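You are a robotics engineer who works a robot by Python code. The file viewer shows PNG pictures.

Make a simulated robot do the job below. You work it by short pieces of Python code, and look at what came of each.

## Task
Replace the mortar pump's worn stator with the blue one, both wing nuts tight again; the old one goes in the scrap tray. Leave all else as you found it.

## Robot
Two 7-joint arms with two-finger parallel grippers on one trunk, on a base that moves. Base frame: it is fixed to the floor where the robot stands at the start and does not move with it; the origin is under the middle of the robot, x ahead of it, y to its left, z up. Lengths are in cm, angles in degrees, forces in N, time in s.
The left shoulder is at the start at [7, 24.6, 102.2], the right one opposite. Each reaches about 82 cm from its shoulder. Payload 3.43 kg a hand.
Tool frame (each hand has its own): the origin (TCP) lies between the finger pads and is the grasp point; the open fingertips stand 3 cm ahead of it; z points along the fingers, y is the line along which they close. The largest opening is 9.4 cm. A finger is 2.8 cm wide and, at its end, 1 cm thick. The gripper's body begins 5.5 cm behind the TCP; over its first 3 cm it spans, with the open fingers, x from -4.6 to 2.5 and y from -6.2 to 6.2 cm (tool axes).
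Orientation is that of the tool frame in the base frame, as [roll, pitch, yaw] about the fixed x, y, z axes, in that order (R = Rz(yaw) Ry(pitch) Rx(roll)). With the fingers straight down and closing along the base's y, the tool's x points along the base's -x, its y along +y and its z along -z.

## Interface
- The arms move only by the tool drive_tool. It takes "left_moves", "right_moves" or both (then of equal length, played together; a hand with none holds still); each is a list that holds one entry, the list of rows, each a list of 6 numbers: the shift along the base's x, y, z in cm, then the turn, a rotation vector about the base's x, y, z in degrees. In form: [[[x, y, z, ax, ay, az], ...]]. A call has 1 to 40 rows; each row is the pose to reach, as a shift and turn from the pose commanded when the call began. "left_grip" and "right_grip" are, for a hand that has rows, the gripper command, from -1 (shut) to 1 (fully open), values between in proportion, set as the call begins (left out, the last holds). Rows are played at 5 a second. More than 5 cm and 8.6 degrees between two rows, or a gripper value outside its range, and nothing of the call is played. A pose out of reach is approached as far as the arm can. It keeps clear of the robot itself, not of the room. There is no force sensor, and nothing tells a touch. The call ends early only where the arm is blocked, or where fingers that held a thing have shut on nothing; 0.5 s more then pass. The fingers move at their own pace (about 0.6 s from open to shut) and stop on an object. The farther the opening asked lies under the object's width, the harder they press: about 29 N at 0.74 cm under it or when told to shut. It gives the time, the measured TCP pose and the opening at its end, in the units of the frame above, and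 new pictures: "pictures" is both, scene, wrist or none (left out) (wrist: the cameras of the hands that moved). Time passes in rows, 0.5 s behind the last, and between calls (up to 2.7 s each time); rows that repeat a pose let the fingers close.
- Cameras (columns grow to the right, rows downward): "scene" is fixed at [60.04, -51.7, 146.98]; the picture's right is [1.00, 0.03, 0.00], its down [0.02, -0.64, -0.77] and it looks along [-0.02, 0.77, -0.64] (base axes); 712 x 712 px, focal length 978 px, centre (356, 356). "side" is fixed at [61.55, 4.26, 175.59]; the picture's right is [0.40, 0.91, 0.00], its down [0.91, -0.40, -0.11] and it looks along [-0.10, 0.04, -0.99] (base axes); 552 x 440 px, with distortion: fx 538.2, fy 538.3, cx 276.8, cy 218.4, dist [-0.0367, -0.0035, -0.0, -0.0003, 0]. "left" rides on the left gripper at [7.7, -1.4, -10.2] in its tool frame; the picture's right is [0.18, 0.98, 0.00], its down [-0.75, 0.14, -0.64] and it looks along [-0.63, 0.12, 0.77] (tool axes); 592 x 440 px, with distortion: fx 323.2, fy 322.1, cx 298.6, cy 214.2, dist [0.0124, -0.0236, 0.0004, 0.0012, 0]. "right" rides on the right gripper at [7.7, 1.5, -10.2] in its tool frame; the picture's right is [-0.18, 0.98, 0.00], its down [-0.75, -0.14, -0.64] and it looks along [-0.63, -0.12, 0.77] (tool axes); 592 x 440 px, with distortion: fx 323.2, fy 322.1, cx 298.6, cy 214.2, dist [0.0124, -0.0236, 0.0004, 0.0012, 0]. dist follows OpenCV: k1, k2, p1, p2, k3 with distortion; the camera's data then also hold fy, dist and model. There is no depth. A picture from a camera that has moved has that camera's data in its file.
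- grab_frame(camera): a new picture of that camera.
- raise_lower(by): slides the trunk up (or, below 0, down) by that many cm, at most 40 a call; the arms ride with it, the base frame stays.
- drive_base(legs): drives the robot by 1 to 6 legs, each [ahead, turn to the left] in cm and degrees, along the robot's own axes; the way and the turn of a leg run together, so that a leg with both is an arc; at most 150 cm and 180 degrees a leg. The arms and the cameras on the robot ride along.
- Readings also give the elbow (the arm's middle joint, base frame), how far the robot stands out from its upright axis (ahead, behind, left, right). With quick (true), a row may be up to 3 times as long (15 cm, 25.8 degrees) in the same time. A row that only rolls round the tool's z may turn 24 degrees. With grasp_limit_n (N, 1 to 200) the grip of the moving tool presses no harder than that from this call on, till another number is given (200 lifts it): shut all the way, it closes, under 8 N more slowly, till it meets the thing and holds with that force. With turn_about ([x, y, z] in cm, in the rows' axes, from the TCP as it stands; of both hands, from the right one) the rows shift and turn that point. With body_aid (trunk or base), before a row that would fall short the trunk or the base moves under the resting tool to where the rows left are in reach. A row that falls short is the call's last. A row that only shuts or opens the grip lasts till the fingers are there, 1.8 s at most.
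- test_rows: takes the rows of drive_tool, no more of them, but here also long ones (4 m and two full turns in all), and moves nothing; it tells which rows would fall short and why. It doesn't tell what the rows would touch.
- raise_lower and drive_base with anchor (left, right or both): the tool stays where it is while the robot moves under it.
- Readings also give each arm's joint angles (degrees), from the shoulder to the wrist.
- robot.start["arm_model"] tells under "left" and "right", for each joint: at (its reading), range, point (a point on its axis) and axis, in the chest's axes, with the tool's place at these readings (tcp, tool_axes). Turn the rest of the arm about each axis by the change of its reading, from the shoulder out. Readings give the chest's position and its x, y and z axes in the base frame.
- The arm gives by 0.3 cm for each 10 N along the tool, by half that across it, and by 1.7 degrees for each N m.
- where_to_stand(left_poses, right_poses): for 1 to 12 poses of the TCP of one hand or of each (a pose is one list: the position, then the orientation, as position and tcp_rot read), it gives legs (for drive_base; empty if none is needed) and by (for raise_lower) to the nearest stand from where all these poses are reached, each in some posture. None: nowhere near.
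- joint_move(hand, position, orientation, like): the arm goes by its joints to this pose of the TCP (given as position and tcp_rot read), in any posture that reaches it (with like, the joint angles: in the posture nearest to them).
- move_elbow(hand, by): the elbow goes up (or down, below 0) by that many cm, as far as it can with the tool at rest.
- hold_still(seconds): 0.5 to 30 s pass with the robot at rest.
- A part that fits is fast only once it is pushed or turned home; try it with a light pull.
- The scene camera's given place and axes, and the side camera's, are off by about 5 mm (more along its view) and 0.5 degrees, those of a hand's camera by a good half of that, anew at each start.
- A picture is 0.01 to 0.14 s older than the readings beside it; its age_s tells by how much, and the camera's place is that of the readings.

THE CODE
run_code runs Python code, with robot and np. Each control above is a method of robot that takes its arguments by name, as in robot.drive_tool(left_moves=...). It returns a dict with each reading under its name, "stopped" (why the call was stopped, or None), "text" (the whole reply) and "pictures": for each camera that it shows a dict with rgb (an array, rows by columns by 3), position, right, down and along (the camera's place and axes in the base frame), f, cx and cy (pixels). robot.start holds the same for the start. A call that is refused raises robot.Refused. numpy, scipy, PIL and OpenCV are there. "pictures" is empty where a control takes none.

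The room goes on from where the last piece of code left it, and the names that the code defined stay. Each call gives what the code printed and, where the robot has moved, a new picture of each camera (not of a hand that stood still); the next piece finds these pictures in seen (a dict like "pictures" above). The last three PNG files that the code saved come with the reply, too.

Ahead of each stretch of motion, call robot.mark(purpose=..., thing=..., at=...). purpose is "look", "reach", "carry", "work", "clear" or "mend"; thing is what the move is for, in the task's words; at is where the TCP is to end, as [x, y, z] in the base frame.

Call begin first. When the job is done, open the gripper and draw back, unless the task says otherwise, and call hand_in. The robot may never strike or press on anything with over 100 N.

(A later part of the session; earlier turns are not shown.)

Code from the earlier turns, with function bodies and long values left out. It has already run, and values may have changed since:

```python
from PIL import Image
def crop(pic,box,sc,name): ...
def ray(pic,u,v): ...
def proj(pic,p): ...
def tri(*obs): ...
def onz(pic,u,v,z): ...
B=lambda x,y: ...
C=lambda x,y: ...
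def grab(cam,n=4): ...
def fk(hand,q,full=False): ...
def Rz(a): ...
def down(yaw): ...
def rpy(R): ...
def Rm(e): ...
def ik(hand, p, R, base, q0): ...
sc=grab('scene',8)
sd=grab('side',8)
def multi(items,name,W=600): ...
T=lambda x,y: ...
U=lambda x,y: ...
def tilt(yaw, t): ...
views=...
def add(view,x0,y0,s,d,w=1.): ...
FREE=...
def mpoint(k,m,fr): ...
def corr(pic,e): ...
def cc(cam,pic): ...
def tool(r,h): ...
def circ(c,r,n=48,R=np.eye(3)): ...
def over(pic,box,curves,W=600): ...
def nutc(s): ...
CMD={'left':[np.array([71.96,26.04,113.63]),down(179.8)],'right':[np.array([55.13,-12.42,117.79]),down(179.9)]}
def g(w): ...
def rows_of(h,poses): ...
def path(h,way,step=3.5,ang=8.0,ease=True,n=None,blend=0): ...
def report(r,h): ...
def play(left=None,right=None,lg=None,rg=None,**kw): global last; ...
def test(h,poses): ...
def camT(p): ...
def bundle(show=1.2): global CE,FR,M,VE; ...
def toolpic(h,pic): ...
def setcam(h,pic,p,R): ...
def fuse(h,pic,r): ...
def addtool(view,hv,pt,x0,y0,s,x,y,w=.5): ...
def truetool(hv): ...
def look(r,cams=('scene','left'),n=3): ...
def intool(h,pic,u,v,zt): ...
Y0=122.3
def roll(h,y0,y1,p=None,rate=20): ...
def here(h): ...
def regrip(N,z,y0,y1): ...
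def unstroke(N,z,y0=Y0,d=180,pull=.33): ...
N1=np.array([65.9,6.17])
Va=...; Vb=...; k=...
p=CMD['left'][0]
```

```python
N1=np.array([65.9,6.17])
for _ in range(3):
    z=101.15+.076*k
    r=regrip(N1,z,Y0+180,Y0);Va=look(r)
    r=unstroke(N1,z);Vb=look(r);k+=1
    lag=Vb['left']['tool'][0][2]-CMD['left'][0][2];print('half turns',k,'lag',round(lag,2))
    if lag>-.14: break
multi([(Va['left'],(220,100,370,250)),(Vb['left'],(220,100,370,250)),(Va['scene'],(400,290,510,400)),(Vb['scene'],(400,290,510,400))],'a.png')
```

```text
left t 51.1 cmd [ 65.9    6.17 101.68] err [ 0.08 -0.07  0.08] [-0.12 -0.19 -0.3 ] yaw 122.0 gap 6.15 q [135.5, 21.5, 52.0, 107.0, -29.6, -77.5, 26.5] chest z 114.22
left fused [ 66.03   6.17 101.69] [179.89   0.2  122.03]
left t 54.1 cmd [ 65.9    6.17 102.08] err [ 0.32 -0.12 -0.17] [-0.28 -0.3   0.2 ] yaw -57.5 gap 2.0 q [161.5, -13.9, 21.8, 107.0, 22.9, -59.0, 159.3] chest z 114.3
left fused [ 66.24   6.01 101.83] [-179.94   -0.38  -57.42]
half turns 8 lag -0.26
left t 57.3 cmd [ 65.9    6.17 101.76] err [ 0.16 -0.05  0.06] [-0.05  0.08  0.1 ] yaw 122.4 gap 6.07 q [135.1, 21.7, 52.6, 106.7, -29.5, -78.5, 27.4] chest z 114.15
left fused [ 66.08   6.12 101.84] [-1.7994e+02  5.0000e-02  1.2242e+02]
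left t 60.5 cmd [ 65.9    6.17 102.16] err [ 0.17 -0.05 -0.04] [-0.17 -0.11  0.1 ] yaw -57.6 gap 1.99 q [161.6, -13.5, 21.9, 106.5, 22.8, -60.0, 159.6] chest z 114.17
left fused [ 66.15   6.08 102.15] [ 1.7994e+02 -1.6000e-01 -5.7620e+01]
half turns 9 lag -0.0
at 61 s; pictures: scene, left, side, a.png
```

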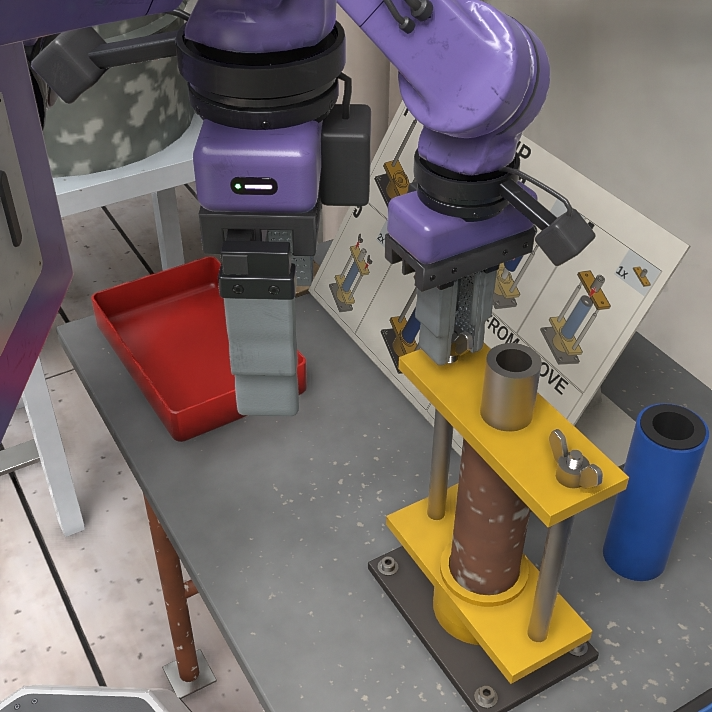

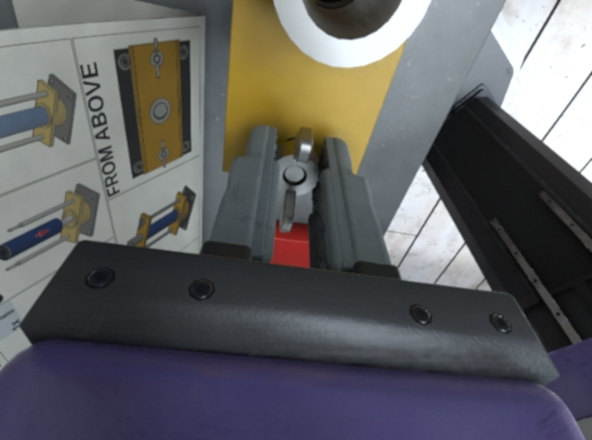

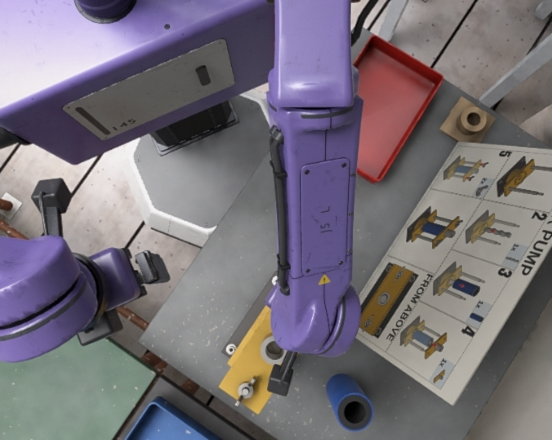

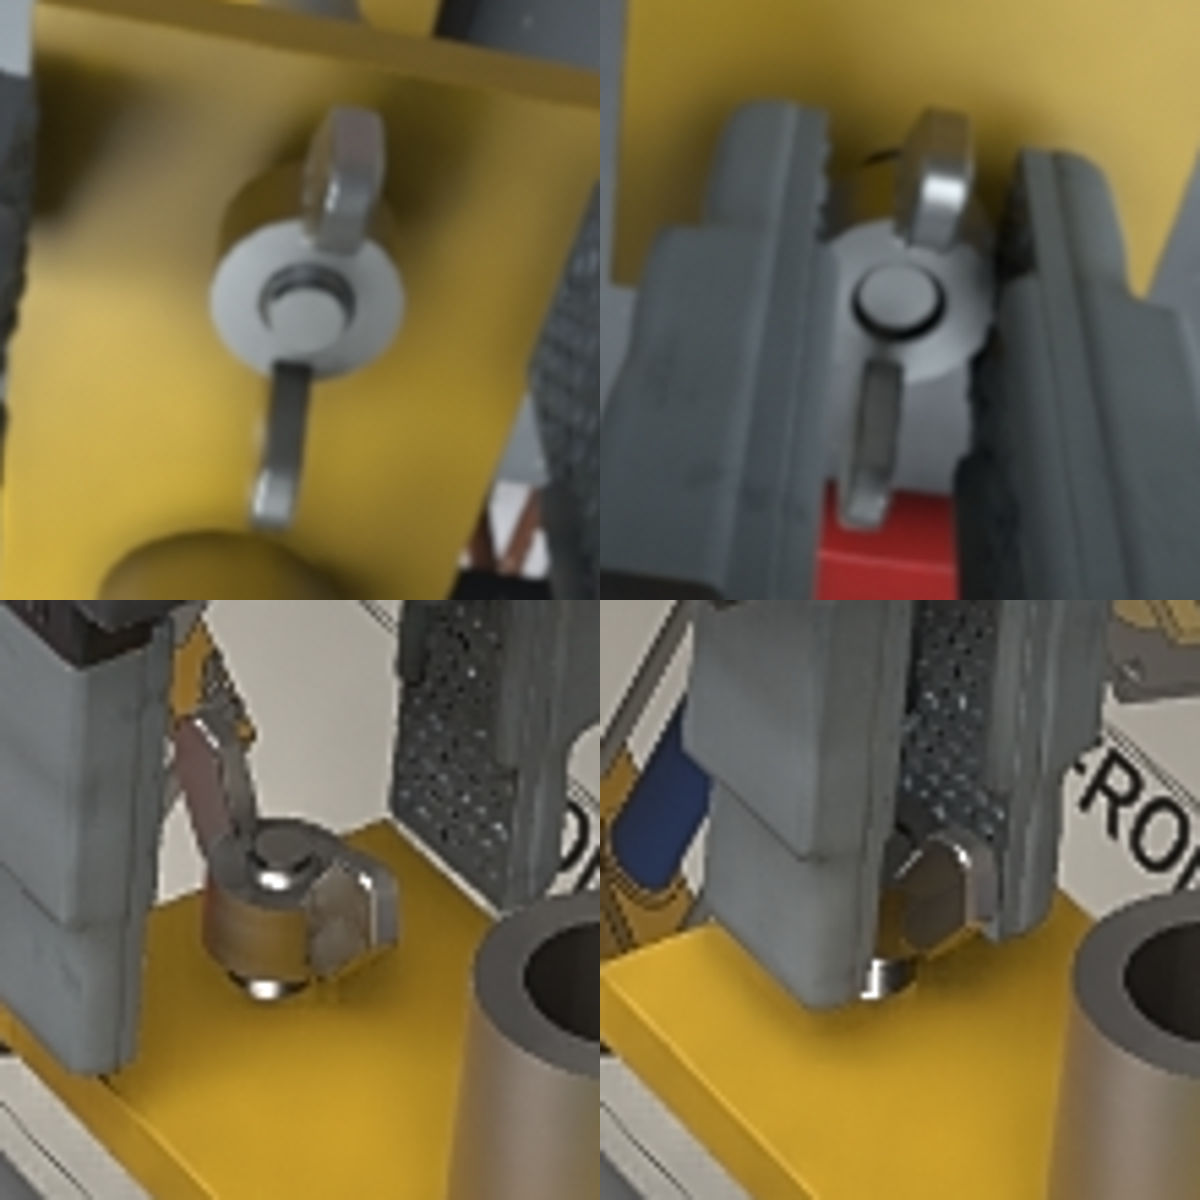

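```python
Vfree1=Vb
def zat(pic,u,v,xy):
    o,d=ray(pic,u,v);t=(np.array(xy[:2])-o[:2])@d[:2]/(d[:2]@d[:2]);return (o+t*d).round(2)
scc=cc('scene',sc);sdc=cc('side',sd)
print(zat(scc,350+55/3-.5,300+806/3-.5,mpoint('base_a',M,FR)),zat(scc,350+744/3-.5,300+1079/3-.5,mpoint('base_c',M,FR)))
print('flange underside',zat(scc,350+597/3-.5,300+681/3-.5,mpoint('fl_d',M,FR)))
print('table corner',tri((scc,50+26/4-.5,220+427/4-.5),(sdc,280+308/4-.5,20+16/4-.5)),tri((sdc,552/4-.5,240+407/4-.5),(corr(views['R0'][1],CE['right']+VE['R0']),140+478/4-.5,80+568/4-.5)))
A0=M['ang'];eu=np.array([np.cos(np.radians(A0)),np.sin(np.radians(A0)),0]);ev=np.array([-eu[1],eu[0],0])
T1=(61*eu-14*ev)[:2];T2=(53*eu-16*ev)[:2];print(T1,T2)
ps=path('left',[([*N1,104.3],down(Y0+180))],step=1.1,ease=False)
sv=CMD['left'];CMD['left']=list(ps[-1])
ps+=path('left',[([*N1,106.5],down(Y0+172)),([*T1,104],down(255)),([*T1,80],down(212))],blend=1.5)
CMD['left']=sv
print(len(ps));test('left',ps+[([*T1,76.7],down(212))])
```

```text
[60.17  4.44 73.75] [79.83 -4.57 73.86]
flange underside [71.99 -9.67 97.05]
table corner (array([22.06, 39.3 , 73.51]), [0.01, 0.01]) (array([ 61.56, -24.38,  73.88]), [0.09, 0.09])
[59.188061   20.34142167] [53.45239202 14.41671903]
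16
every row is in reach
at 61 s; pictures: scene, side
```

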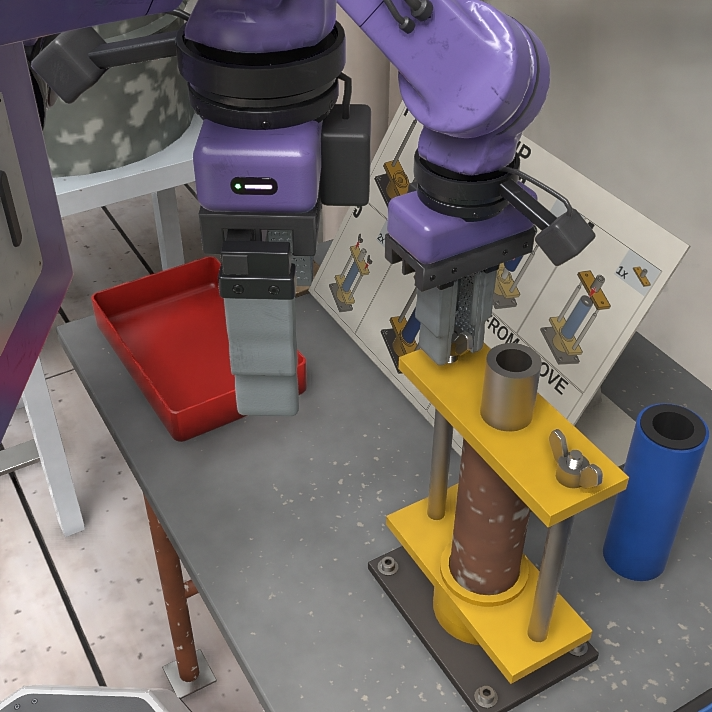

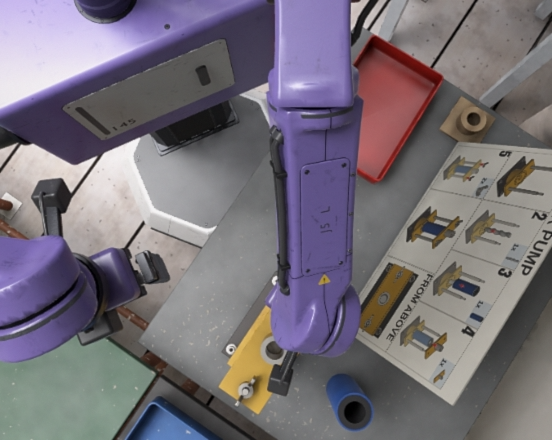

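```python
robot.mark(purpose='carry',thing='left wing nut',at=[*T1,76.9])
r=play(left=ps+[([*T1,78.2],down(212)),([*T1,77.4],down(212))]);Va=look(r,('scene','left','side'))
uv=proj(scc,[*T1,75]);bx=(int(uv[0]-55),int(uv[1]-65),int(uv[0]+55),int(uv[1]+45))
multi([(Vb['left'],(220,100,370,250)),(Va['left'],(220,100,370,250)),(Va['scene'],bx),(Va['scene'],(400,290,510,400))],'a.png')
```

```text
left t 64.7 cmd [59.19 20.34 77.4 ] err [-0.03 -0.19  0.99] [-0.11  0.17  0.1 ] yaw -147.9 gap 0.02 q [127.2, 10.6, 11.8, 123.1, -67.5, -18.9, 107.5] chest z 114.24
t: 64.7
left_position: [59.16, 20.15, 78.39]
left_tcp_rot: [-180.0, -0.2, -147.9]
left_finger_gap: 0.02
left_joint angles: [127.2, 10.6, 11.8, 123.1, -67.5, -18.9, 107.5]
left_elbow: [53.33, 29.3, 129.29]
right_position: [55.18, -12.34, 117.88]
right_tcp_rot: [179.9, 0.1, 179.7]
right_finger_gap: 9.39
right_joint angles: [169.6, 34.1, 48.9, 118.8, 0.1, -99.0, 85.8]
right_elbow: [35.26, -39.19, 138.77]
left joints allow a turn about the tool's z of: [290.0, -180.0]
trunk travel left (down, up): [-72.2, 11.8]
robot x, y, heading: [21.47, -0.21, 0.0]
stands out: [42.9, 27.2, 35.3, 46.7]
chest position: [21.49, -0.11, 114.24]
chest axes: [[1.0, -0.0042, 0.0009], [0.0042, 1.0, 0.0005], [-0.0009, -0.0005, 1.0]]
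stopped in row 18 (left hand): the arm was blocked; the commanded pose is now the measured one
Traceback (most recent call last):
  File "code27", line 3, in <module>
    r=play(left=ps+[([*T1,78.2],down(212)),([*T1,77.4],down(212))]);Va=look(r,('scene','left','side'))
  File "code12", line 43, in play
    if r['stopped']: print(r['text']);raise RuntimeError('stopped: '+str(r['stopped']))
                                      ^^^^^^^^^^^^^^^^^^^^^^^^^^^^^^^^^^^^^^^^^^^^^^^^^
RuntimeError: stopped: stopped in row 18 (left hand): the arm was blocked; the commanded pose is now the measured one
at 65 s; pictures: scene, left, side
```

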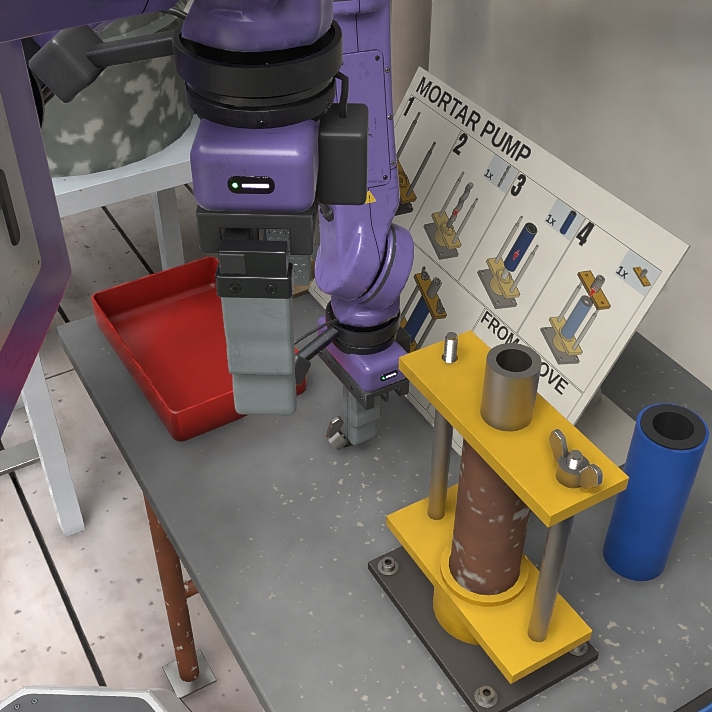

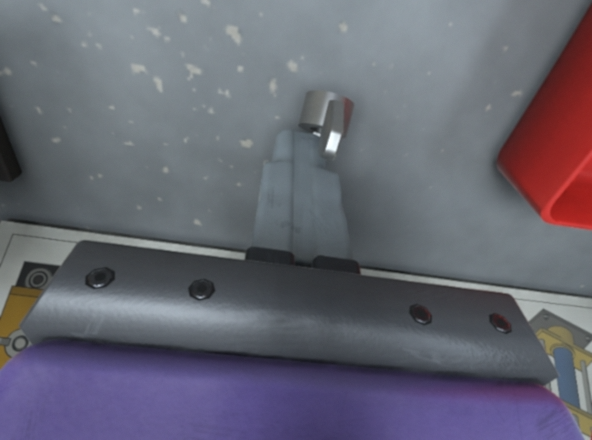

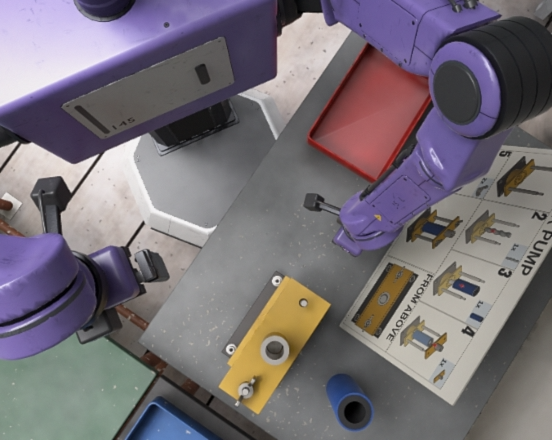

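```python
r=last;Va=look(r,('scene','left','side','right'),6)
CMD['left']=[Va['left']['tool'][0].copy(),Va['left']['tool'][1].copy()]
multi([(Va['left'],(255,65,375,185)),(Va['scene'],(310,385,390,465)),(Va['scene'],(425,320,475,370)),(Va['side'],(290,180,370,260))],'a.png')
Image.fromarray(Va['right']['rgb']).save('b.png')
```

```text
left fused [59.23 20.18 78.36] [ 1.8000e+02 -1.6000e-01 -1.4791e+02]
right fused [ 55.2  -12.45 117.78] [1.7999e+02 6.0000e-02 1.7973e+02]
at 65 s; pictures: a.png, b.png
```

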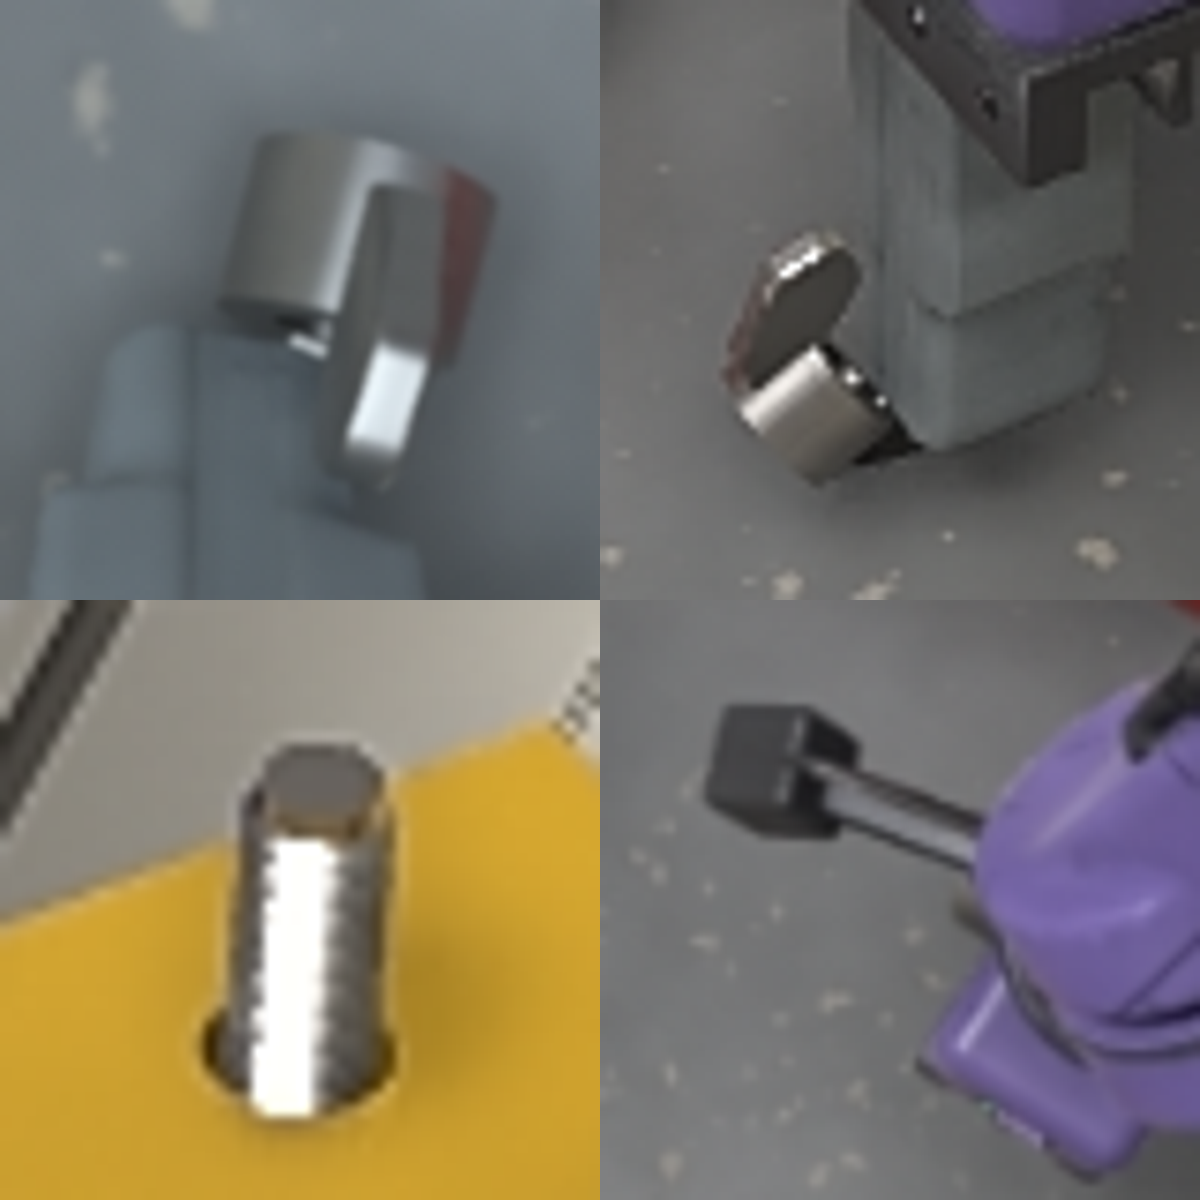

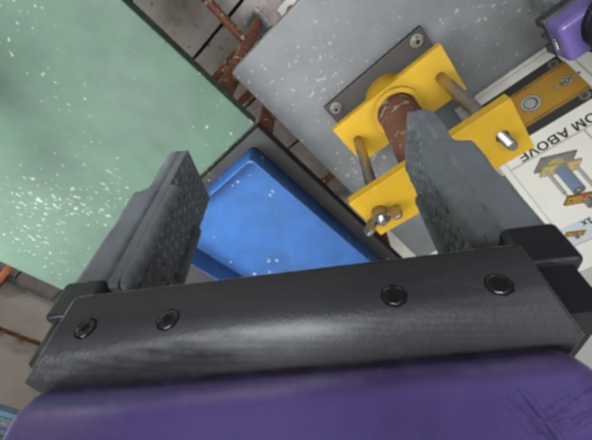

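```python
s1=mpoint('stud1',M,FR);s2=mpoint('stud2',M,FR);zf=M['zf']
Rn=Rz(122.4);c2=np.array([*s2[:2],zf])
def onplane(pic,u,v,c,R,y):
    o,d=ray(pic,u,v);o=R.T@(o-c);d=R.T@d;return (o+d*(y-o[1])/d[1]).round(2)
for x,y in [(745,345),(715,305),(672,150),(680,112),(705,90),(735,105),(770,160),(790,290),(752,305),(920,420),(985,368),(1030,385),(1060,430),(1060,520),(960,545),(920,525)]:
    print(onplane(scc,540+(x-600)/8-.5,420+y/8-.5,c2,Rn,.2)[[0,2]],end=' ')
print()
pl=cc('left',Va['left']);p,R=Va['left']['tool']
for nm,a,b in [('hub',(815,410),(355,245)),('wingtip',(835,240),(372,460))]:
    q,e=tri((scc,310+(a[0]-600)/7.5-.5,385+a[1]/7.5-.5),(pl,255+b[0]/5-.5,65+b[1]/5-.5));print(nm,q,e,(R.T@(q-p)).round(2))
```

```text
[1.17 0.48] [1.59 0.59] [2.41 1.76] [2.4  2.22] [2.16 2.68] [1.8  2.82] [1.3 2.6] [0.8  1.48] [1.18 0.96] [-0.86  1.43] [-1.4   2.55] [-1.88  2.79] [-2.28  2.63] [-2.49  1.76] [-1.56  0.57] [-1.1   0.38] 
hub [56.83 19.78 75.04] [0.0, 0.0] [2.23 0.94 3.33]
wingtip [57.12 19.96 78.13] [0.01, 0.01] [1.9  0.94 0.24]
at 65 s; pictures: none, as the robot has not moved
```

```python
p0=CMD['left'][0].copy();R212=down(212)
pa=p0+[0,0,1.9]+R212@[0,.8,0]
robot.mark(purpose='mend',thing='left wing nut',at=pa.tolist())
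r=play(left=[(p0+[0,0,.5],R212),(p0+[0,0,1.2]+R212@[0,.2,0],R212),(pa,R212)]);Va=look(r)
multi([(Va['left'],(255,55,375,175)),(Va['scene'],(305,385,385,465))],'a.png')
```

```text
left t 66.1 cmd [58.8  20.85 80.26] err [ 0.02 -0.09 -0.07] [-0.16  0.25  0.2 ] yaw -147.8 gap 0.02 q [131.0, 13.2, 11.6, 125.9, -65.3, -21.2, 105.2] chest z 114.22
left fused [58.74 20.8  80.18] [ 179.98   -0.26 -147.79]
at 66 s; pictures: scene, left, side, a.png
```

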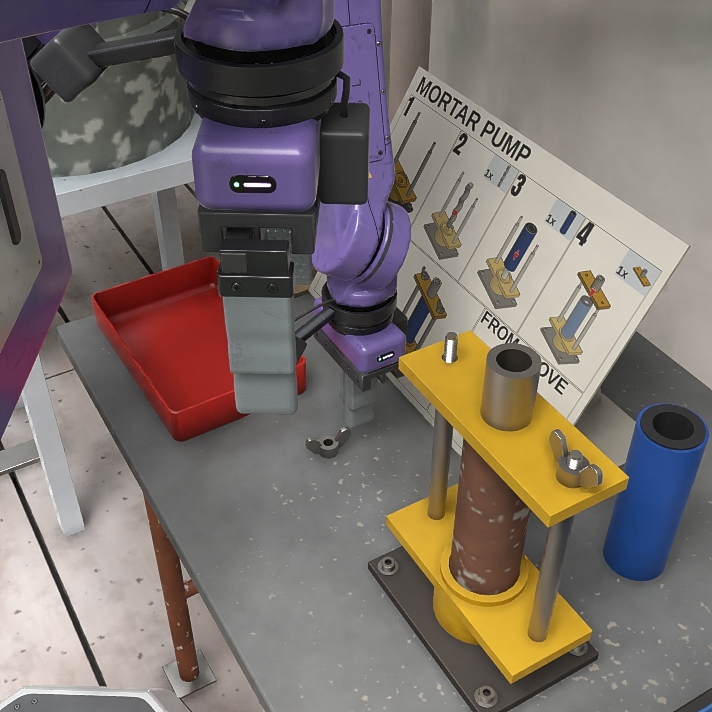

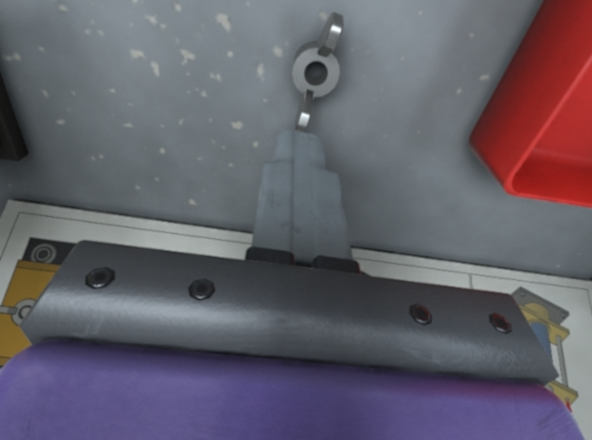

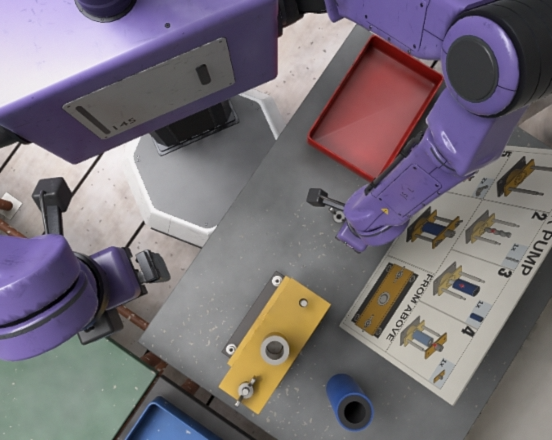

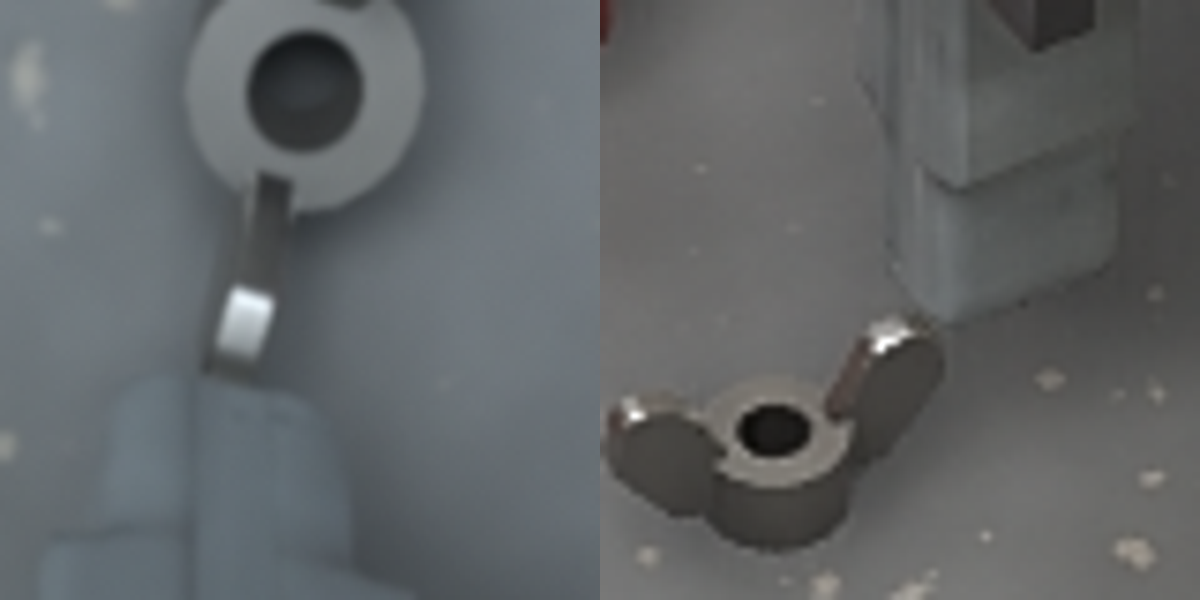

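```python
Vn1=Va;pl=cc('left',Va['left'])
print(tri((scc,305+(774-600)/7.5-.5,385+431/7.5-.5),(pl,255+305/5-.5,55+92/5-.5)))
print(last['right_position'],CMD['right'][0])
N2=np.array([73.6,-6.13])
ps=path('right',[([*N2,106.5],down(Y0))]);print(len(ps))
test('right',ps+[([*N2,101.2],down(Y0+a)) for a in list(range(0,181,20))+list(range(160,-41,-20))])
test('right',ps+[([*N2,101.2],down(Y0+a)) for a in list(range(0,381,20))])
test('right',ps+[([*N2,101.2],down(Y0+a)) for a in list(range(0,181,20))]+[([*N2,106],down(Y0+180)),([57,-4,104],down(Y0+180)),([57,-4,77],down(Y0+180)),([57,-4,108],down(260)),([70,0,108],down(212)),([70,0,102],down(212))])
base=(21.6,-.1,.2,114.15);q=last['right_joint angles']
for p,y in [([*N2,101.2],122),([*N2,101.2],212),([*N2,101.2],302),([57,-4,104],302),([57,-4,77],302),([60,-9,77],302),([70,0,102],212)]:
    q,e=ik('right',p,down(y),base,q);print(q,e)
```

```text
(array([55.77, 19.31, 75.07]), [0.0, 0.0])
[55.22, -12.48, 117.84] [ 55.13 -12.42 117.79]
9
every row is in reach
right hand would fall short: row 22, 23, 24 (row 22: the arm would meet the robot's body; short by 0.1 cm and 43.0 degrees; another posture of the arm reaches the last pose; with body_aid the robot looks for a place from which the rows are in reach)
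every row is in reach
[140.   2.  32.  88.  -6. -70. 116.] 0.0
[128.  15.  50.  88. -26. -82.  44.] 0.0
[115.  23.  69.  88. -38. -96. -34.] 0.0
[128.  29.  71. 121. -34. -90. -13.] 0.0
[ 94.  20.  55. 113. -82. -67.  -8.] 0.0
[ 95.  29.  53. 113. -82. -66. -18.] 0.0
[127.  10.  58.  89. -27. -84.  54.] 0.0
at 66 s; pictures: scene, side
```

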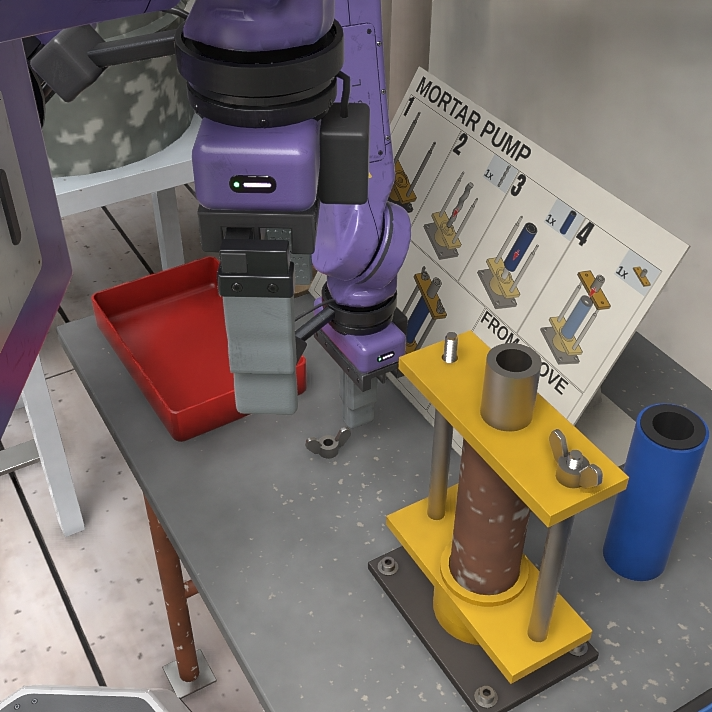

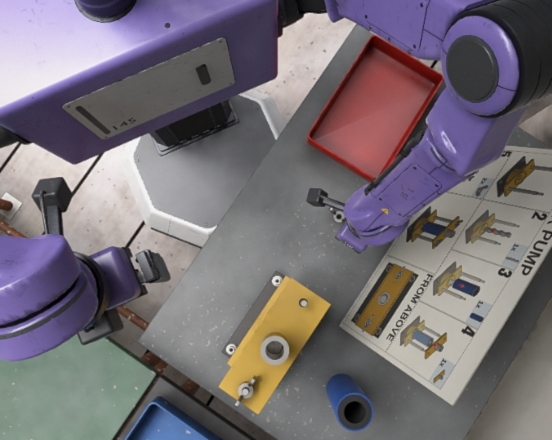

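```python
NUT1=np.array([55.77,19.31])
robot.mark(purpose='reach',thing='right wing nut',at=[73.75,-6.17,101.2])
r=play(right=ps,rg=g(4.4));r5=r;V5=look(r,('scene','right','side'))
crop(V5['right'],(150,0,450,280),4,'a.png');crop(V5['scene'],(490,320,690,520),5,'b.png')
```

```text
right t 68.4 cmd [ 73.6   -6.13 106.5 ] err [-0.01  0.01  0.01] [-0.03 -0.14 -0.2 ] yaw 122.1 gap 4.45 q [140.0, 7.8, 41.1, 85.4, -9.0, -82.0, 124.3] chest z 114.22
right fused [ 73.51  -6.04 106.41] [1.7994e+02 1.1000e-01 1.2213e+02]
at 68 s; pictures: scene, right, side, a.png, b.png
```

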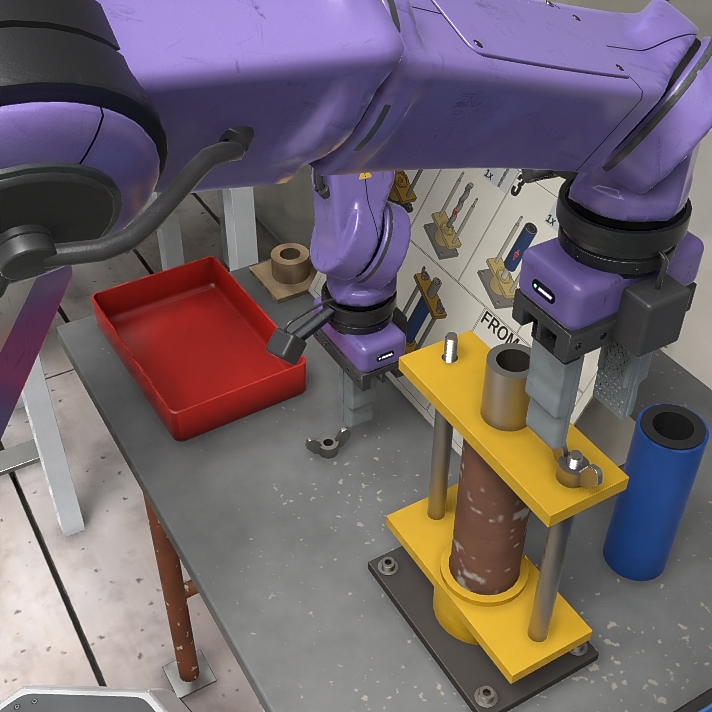

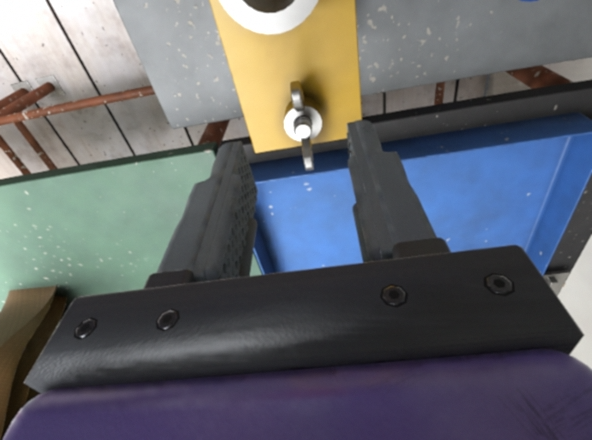

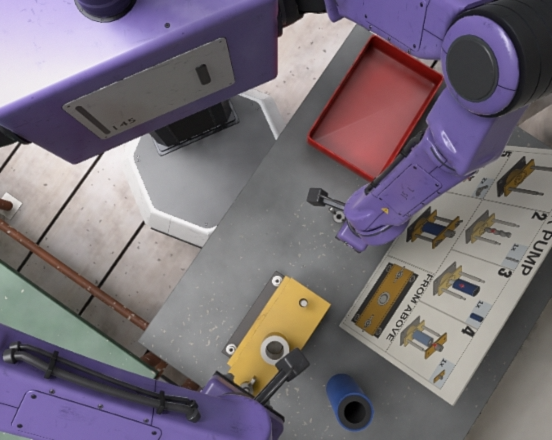

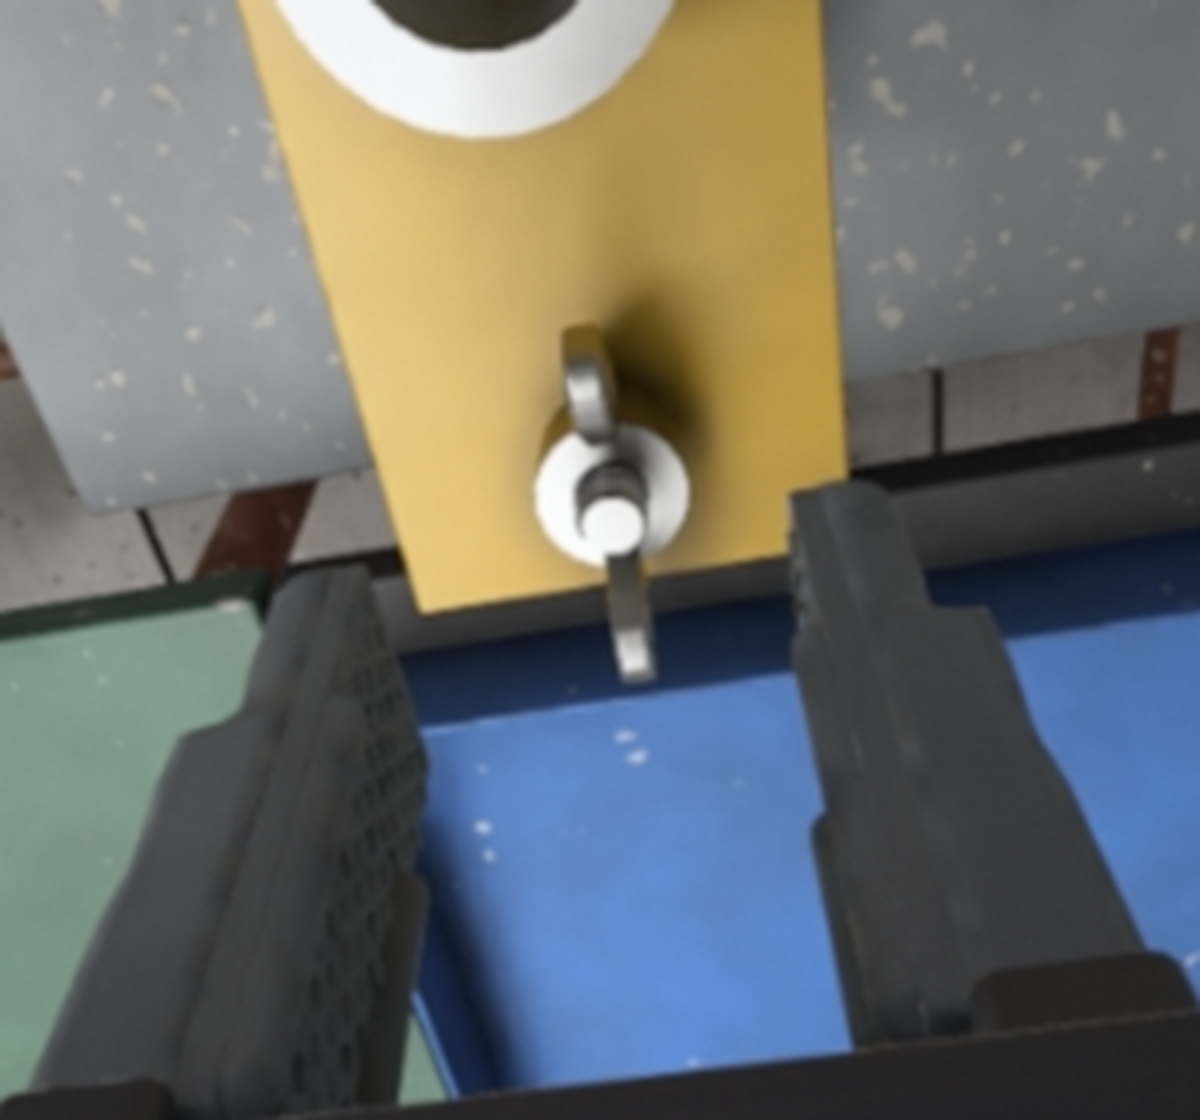

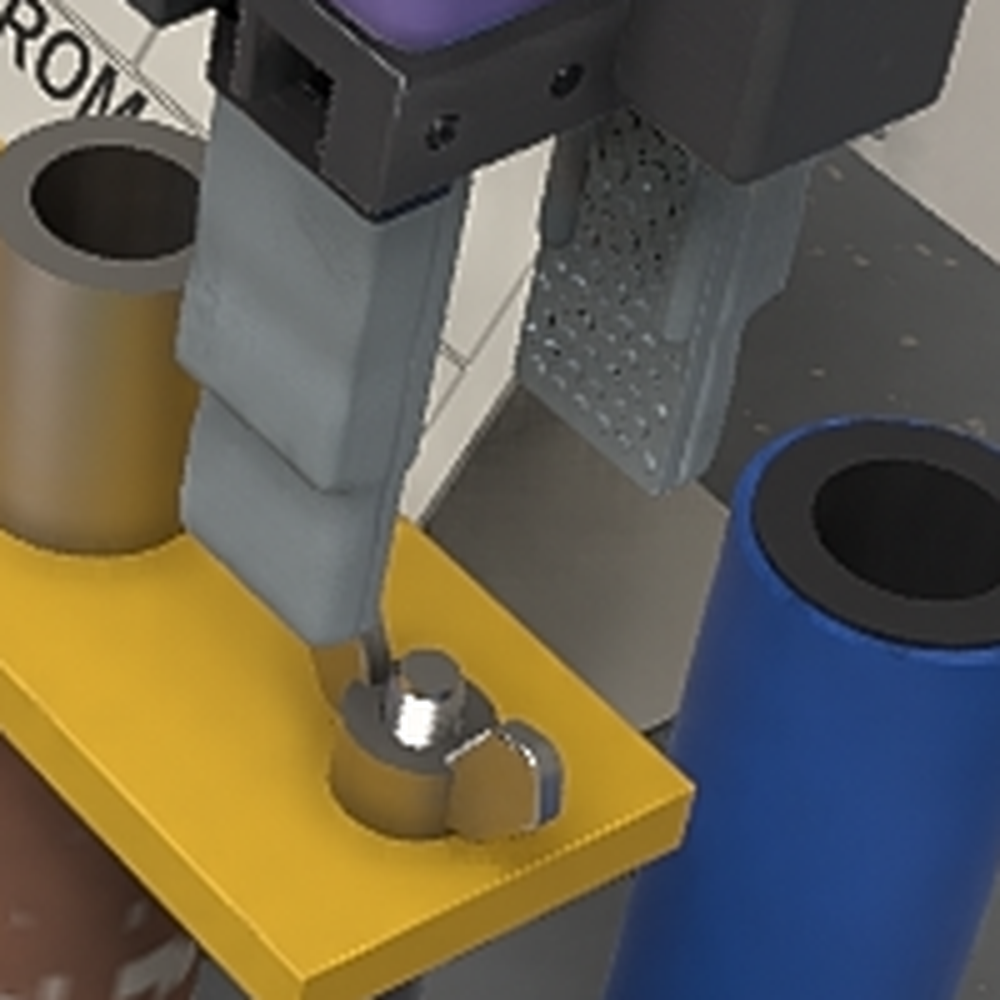

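```python
views['R5']=('right',V5['right']);FREE['tc']=np.array([61.56,-24.38,73.8])
add('R5',150,0,4,{'stud2':(611,524),'fl_d':(419,615),'tc':(90,515)})
add('sd',0,240,4,{'tc':(552,407)},.6);add('R0',140,80,4,{'tc':(478,568)},.6)
addtool('sc','R5',(0,2.2,3),490,320,5,(518+660)/2,(383+499)/2)
addtool('R5','R5',(1.38,-2.2,3),150,0,4,367,561,(.7,.2));addtool('R5','R5',(1.38,2.2,3),150,0,4,789,491,(.7,.2))
bundle(.9);print(truetool('R5'))
print(intool('right',V5['right'],150+611/4,524/4,truetool('R5')[0][2]-M['zs']))
```

```text
scene [ 0.17 -0.12 -0.06 -0.51  0.24 -0.18] [0.09 0.12 0.14 0.08 0.07 0.07]
side [-0.16 -0.15  0.03  0.14  0.02  0.36] [0.13 0.13 0.15 0.08 0.08 0.1 ]
left [ 0.05  0.1   0.05 -0.33  0.48 -0.27] [0.03 0.05 0.05 0.09 0.09 0.08]
right [-0.06 -0.03  0.3  -0.36  0.06 -0.03] [0.03 0.05 0.06 0.09 0.09 0.11]
{'cx': (69.95, 0.04), 'cy': (-0.01, 0.04), 'ang': (31.95, 0.1), 's': (7.18, 0.02), 'zs': (100.33, 0.05), 'zo': (103.18, 0.06), 'fw': (3.42, 0.01), 'fl': (9.18, 0.02), 'zf': (98.07, 0.05), 'zl': (79.79, 0.09), 'bw': (4.76, 0.02), 'bl': (7.51, 0.02), 'zb': (75.64, 0.09), 'pw': (5.93, 0.02), 'pl': (8.97, 0.03), 'zp': (74.68, 0.1), 'dx': (0.0, 0.01), 'dy': (-0.01, 0.01), 'da': (-0.03, 0.07), 'lw': (4.03, 0.02), 'll': (9.2, 0.02), 'fo': (0.12, 0.01)}
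{'blue': array([84.96,  6.59, 90.87]), 'bTR': array([ 87.03,  18.87, 100.37]), 'hold': array([49.51, 50.04, 77.44]), 'h1': array([48.3 , 44.53, 74.24]), 'h2': array([44.01, 51.4 , 74.22]), 'bBL': array([51.97, 46.73, 74.16]), 'bBR': array([74.21, 10.95, 74.35]), 'bO': array([72.45, 19.71, 79.95]), 'tc': array([ 61.65, -24.36,  73.74])}
rms 0.2722106745219723
('L1', 'fl_a') [-0.4  0.9]
('R2', 'low_a') [-0.4 -0.9]
tool pts [[-0.2, -0.1], [-0.1, 0.0], [-0.1, -0.0], [0.1, -0.1], [0.7, -0.2], [-0.0, -0.1], [0.4, -0.1], [-0.2, -0.2], [0.0, -0.2], [0.6, 0.0], [0.1, -0.1], [-0.2, 0.1], [-0.6, -0.1], [-0.2, 0.1], [-0.2, -0.1]]
{'L0': [-0.0, 0.06, -0.05, -0.01, 0.01, -0.03], 'R0': [-0.03, 0.03, -0.01, -0.03, -0.03, 0.01], 'L1': [0.04, 0.01, 0.03, -0.05, 0.07, 0.04], 'R1': [0.02, 0.05, -0.0, -0.06, 0.03, 0.0], 'L2': [0.05, 0.02, 0.02, 0.02, 0.02, -0.01], 'R2': [0.04, -0.0, 0.01, 0.04, 0.03, -0.01], 'L3': [-0.09, -0.04, 0.01, 0.02, -0.03, -0.01], 'L4': [-0.05, -0.04, 0.04, 0.0, -0.06, -0.01], 'R5': [-0.01, 0.02, 0.05, 0.0, -0.02, 0.01]}
studs [ 66.14   6.08 100.33] [ 73.75  -6.11 100.33]
(array([ 73.52,  -6.08, 106.38]), array([1.7995e+02, 1.1000e-01, 1.2212e+02]))
[-0.12  0.18  6.05]
at 68 s; pictures: none, as the robot has not moved
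```

```python
N2=np.array([73.8,-6.15])
r=play(right=path('right',[([*N2,101.33],down(Y0))],step=1.8));Va=look(r,('scene','right'));Vr6=Va
p=Va['right']['tool'][0];assert np.linalg.norm(p[:2]-[73.75,-6.11])<.3
robot.mark(purpose='work',thing='right wing nut',at=[73.75,-6.11,101.9])
ps=[here('right')]+[([*N2,101.33],down(Y0+a)) for a in (3,9)]+roll('right',Y0+9,Y0+180,[*N2,101.37],rate=21)
r=play(right=ps,rg=-1);Vb=look(r,('scene','right'));k=1
def show2(h,box): multi([(Va[h],(220,100,370,250)),(Vb[h],(220,100,370,250)),(Va['scene'],box),(Vb['scene'],box)],'a.png')
BX2=(515,400,635,520);BX1=(400,290,510,400)
show2('right',BX2)
```

```text
right t 69.8 cmd [ 73.8   -6.15 101.33] err [ 0.11 -0.08  0.06] [-0.06 -0.28 -0.2 ] yaw 122.1 gap 4.45 q [136.0, 6.2, 38.5, 87.2, -13.3, -73.7, 121.8] chest z 114.22
right fused [ 73.9   -6.11 101.27] [179.9    0.18 122.14]
right t 73.1 cmd [ 73.8   -6.15 101.37] err [ 0.07  0.07 -0.15] [0.2  0.25 0.2 ] yaw -57.5 gap 1.99 q [108.4, 23.6, 76.2, 87.1, -40.6, -102.5, -30.1] chest z 114.24
right fused [ 73.87  -6.14 101.22] [179.93   0.26 -57.55]
at 73 s; pictures: scene, right, side, a.png
```

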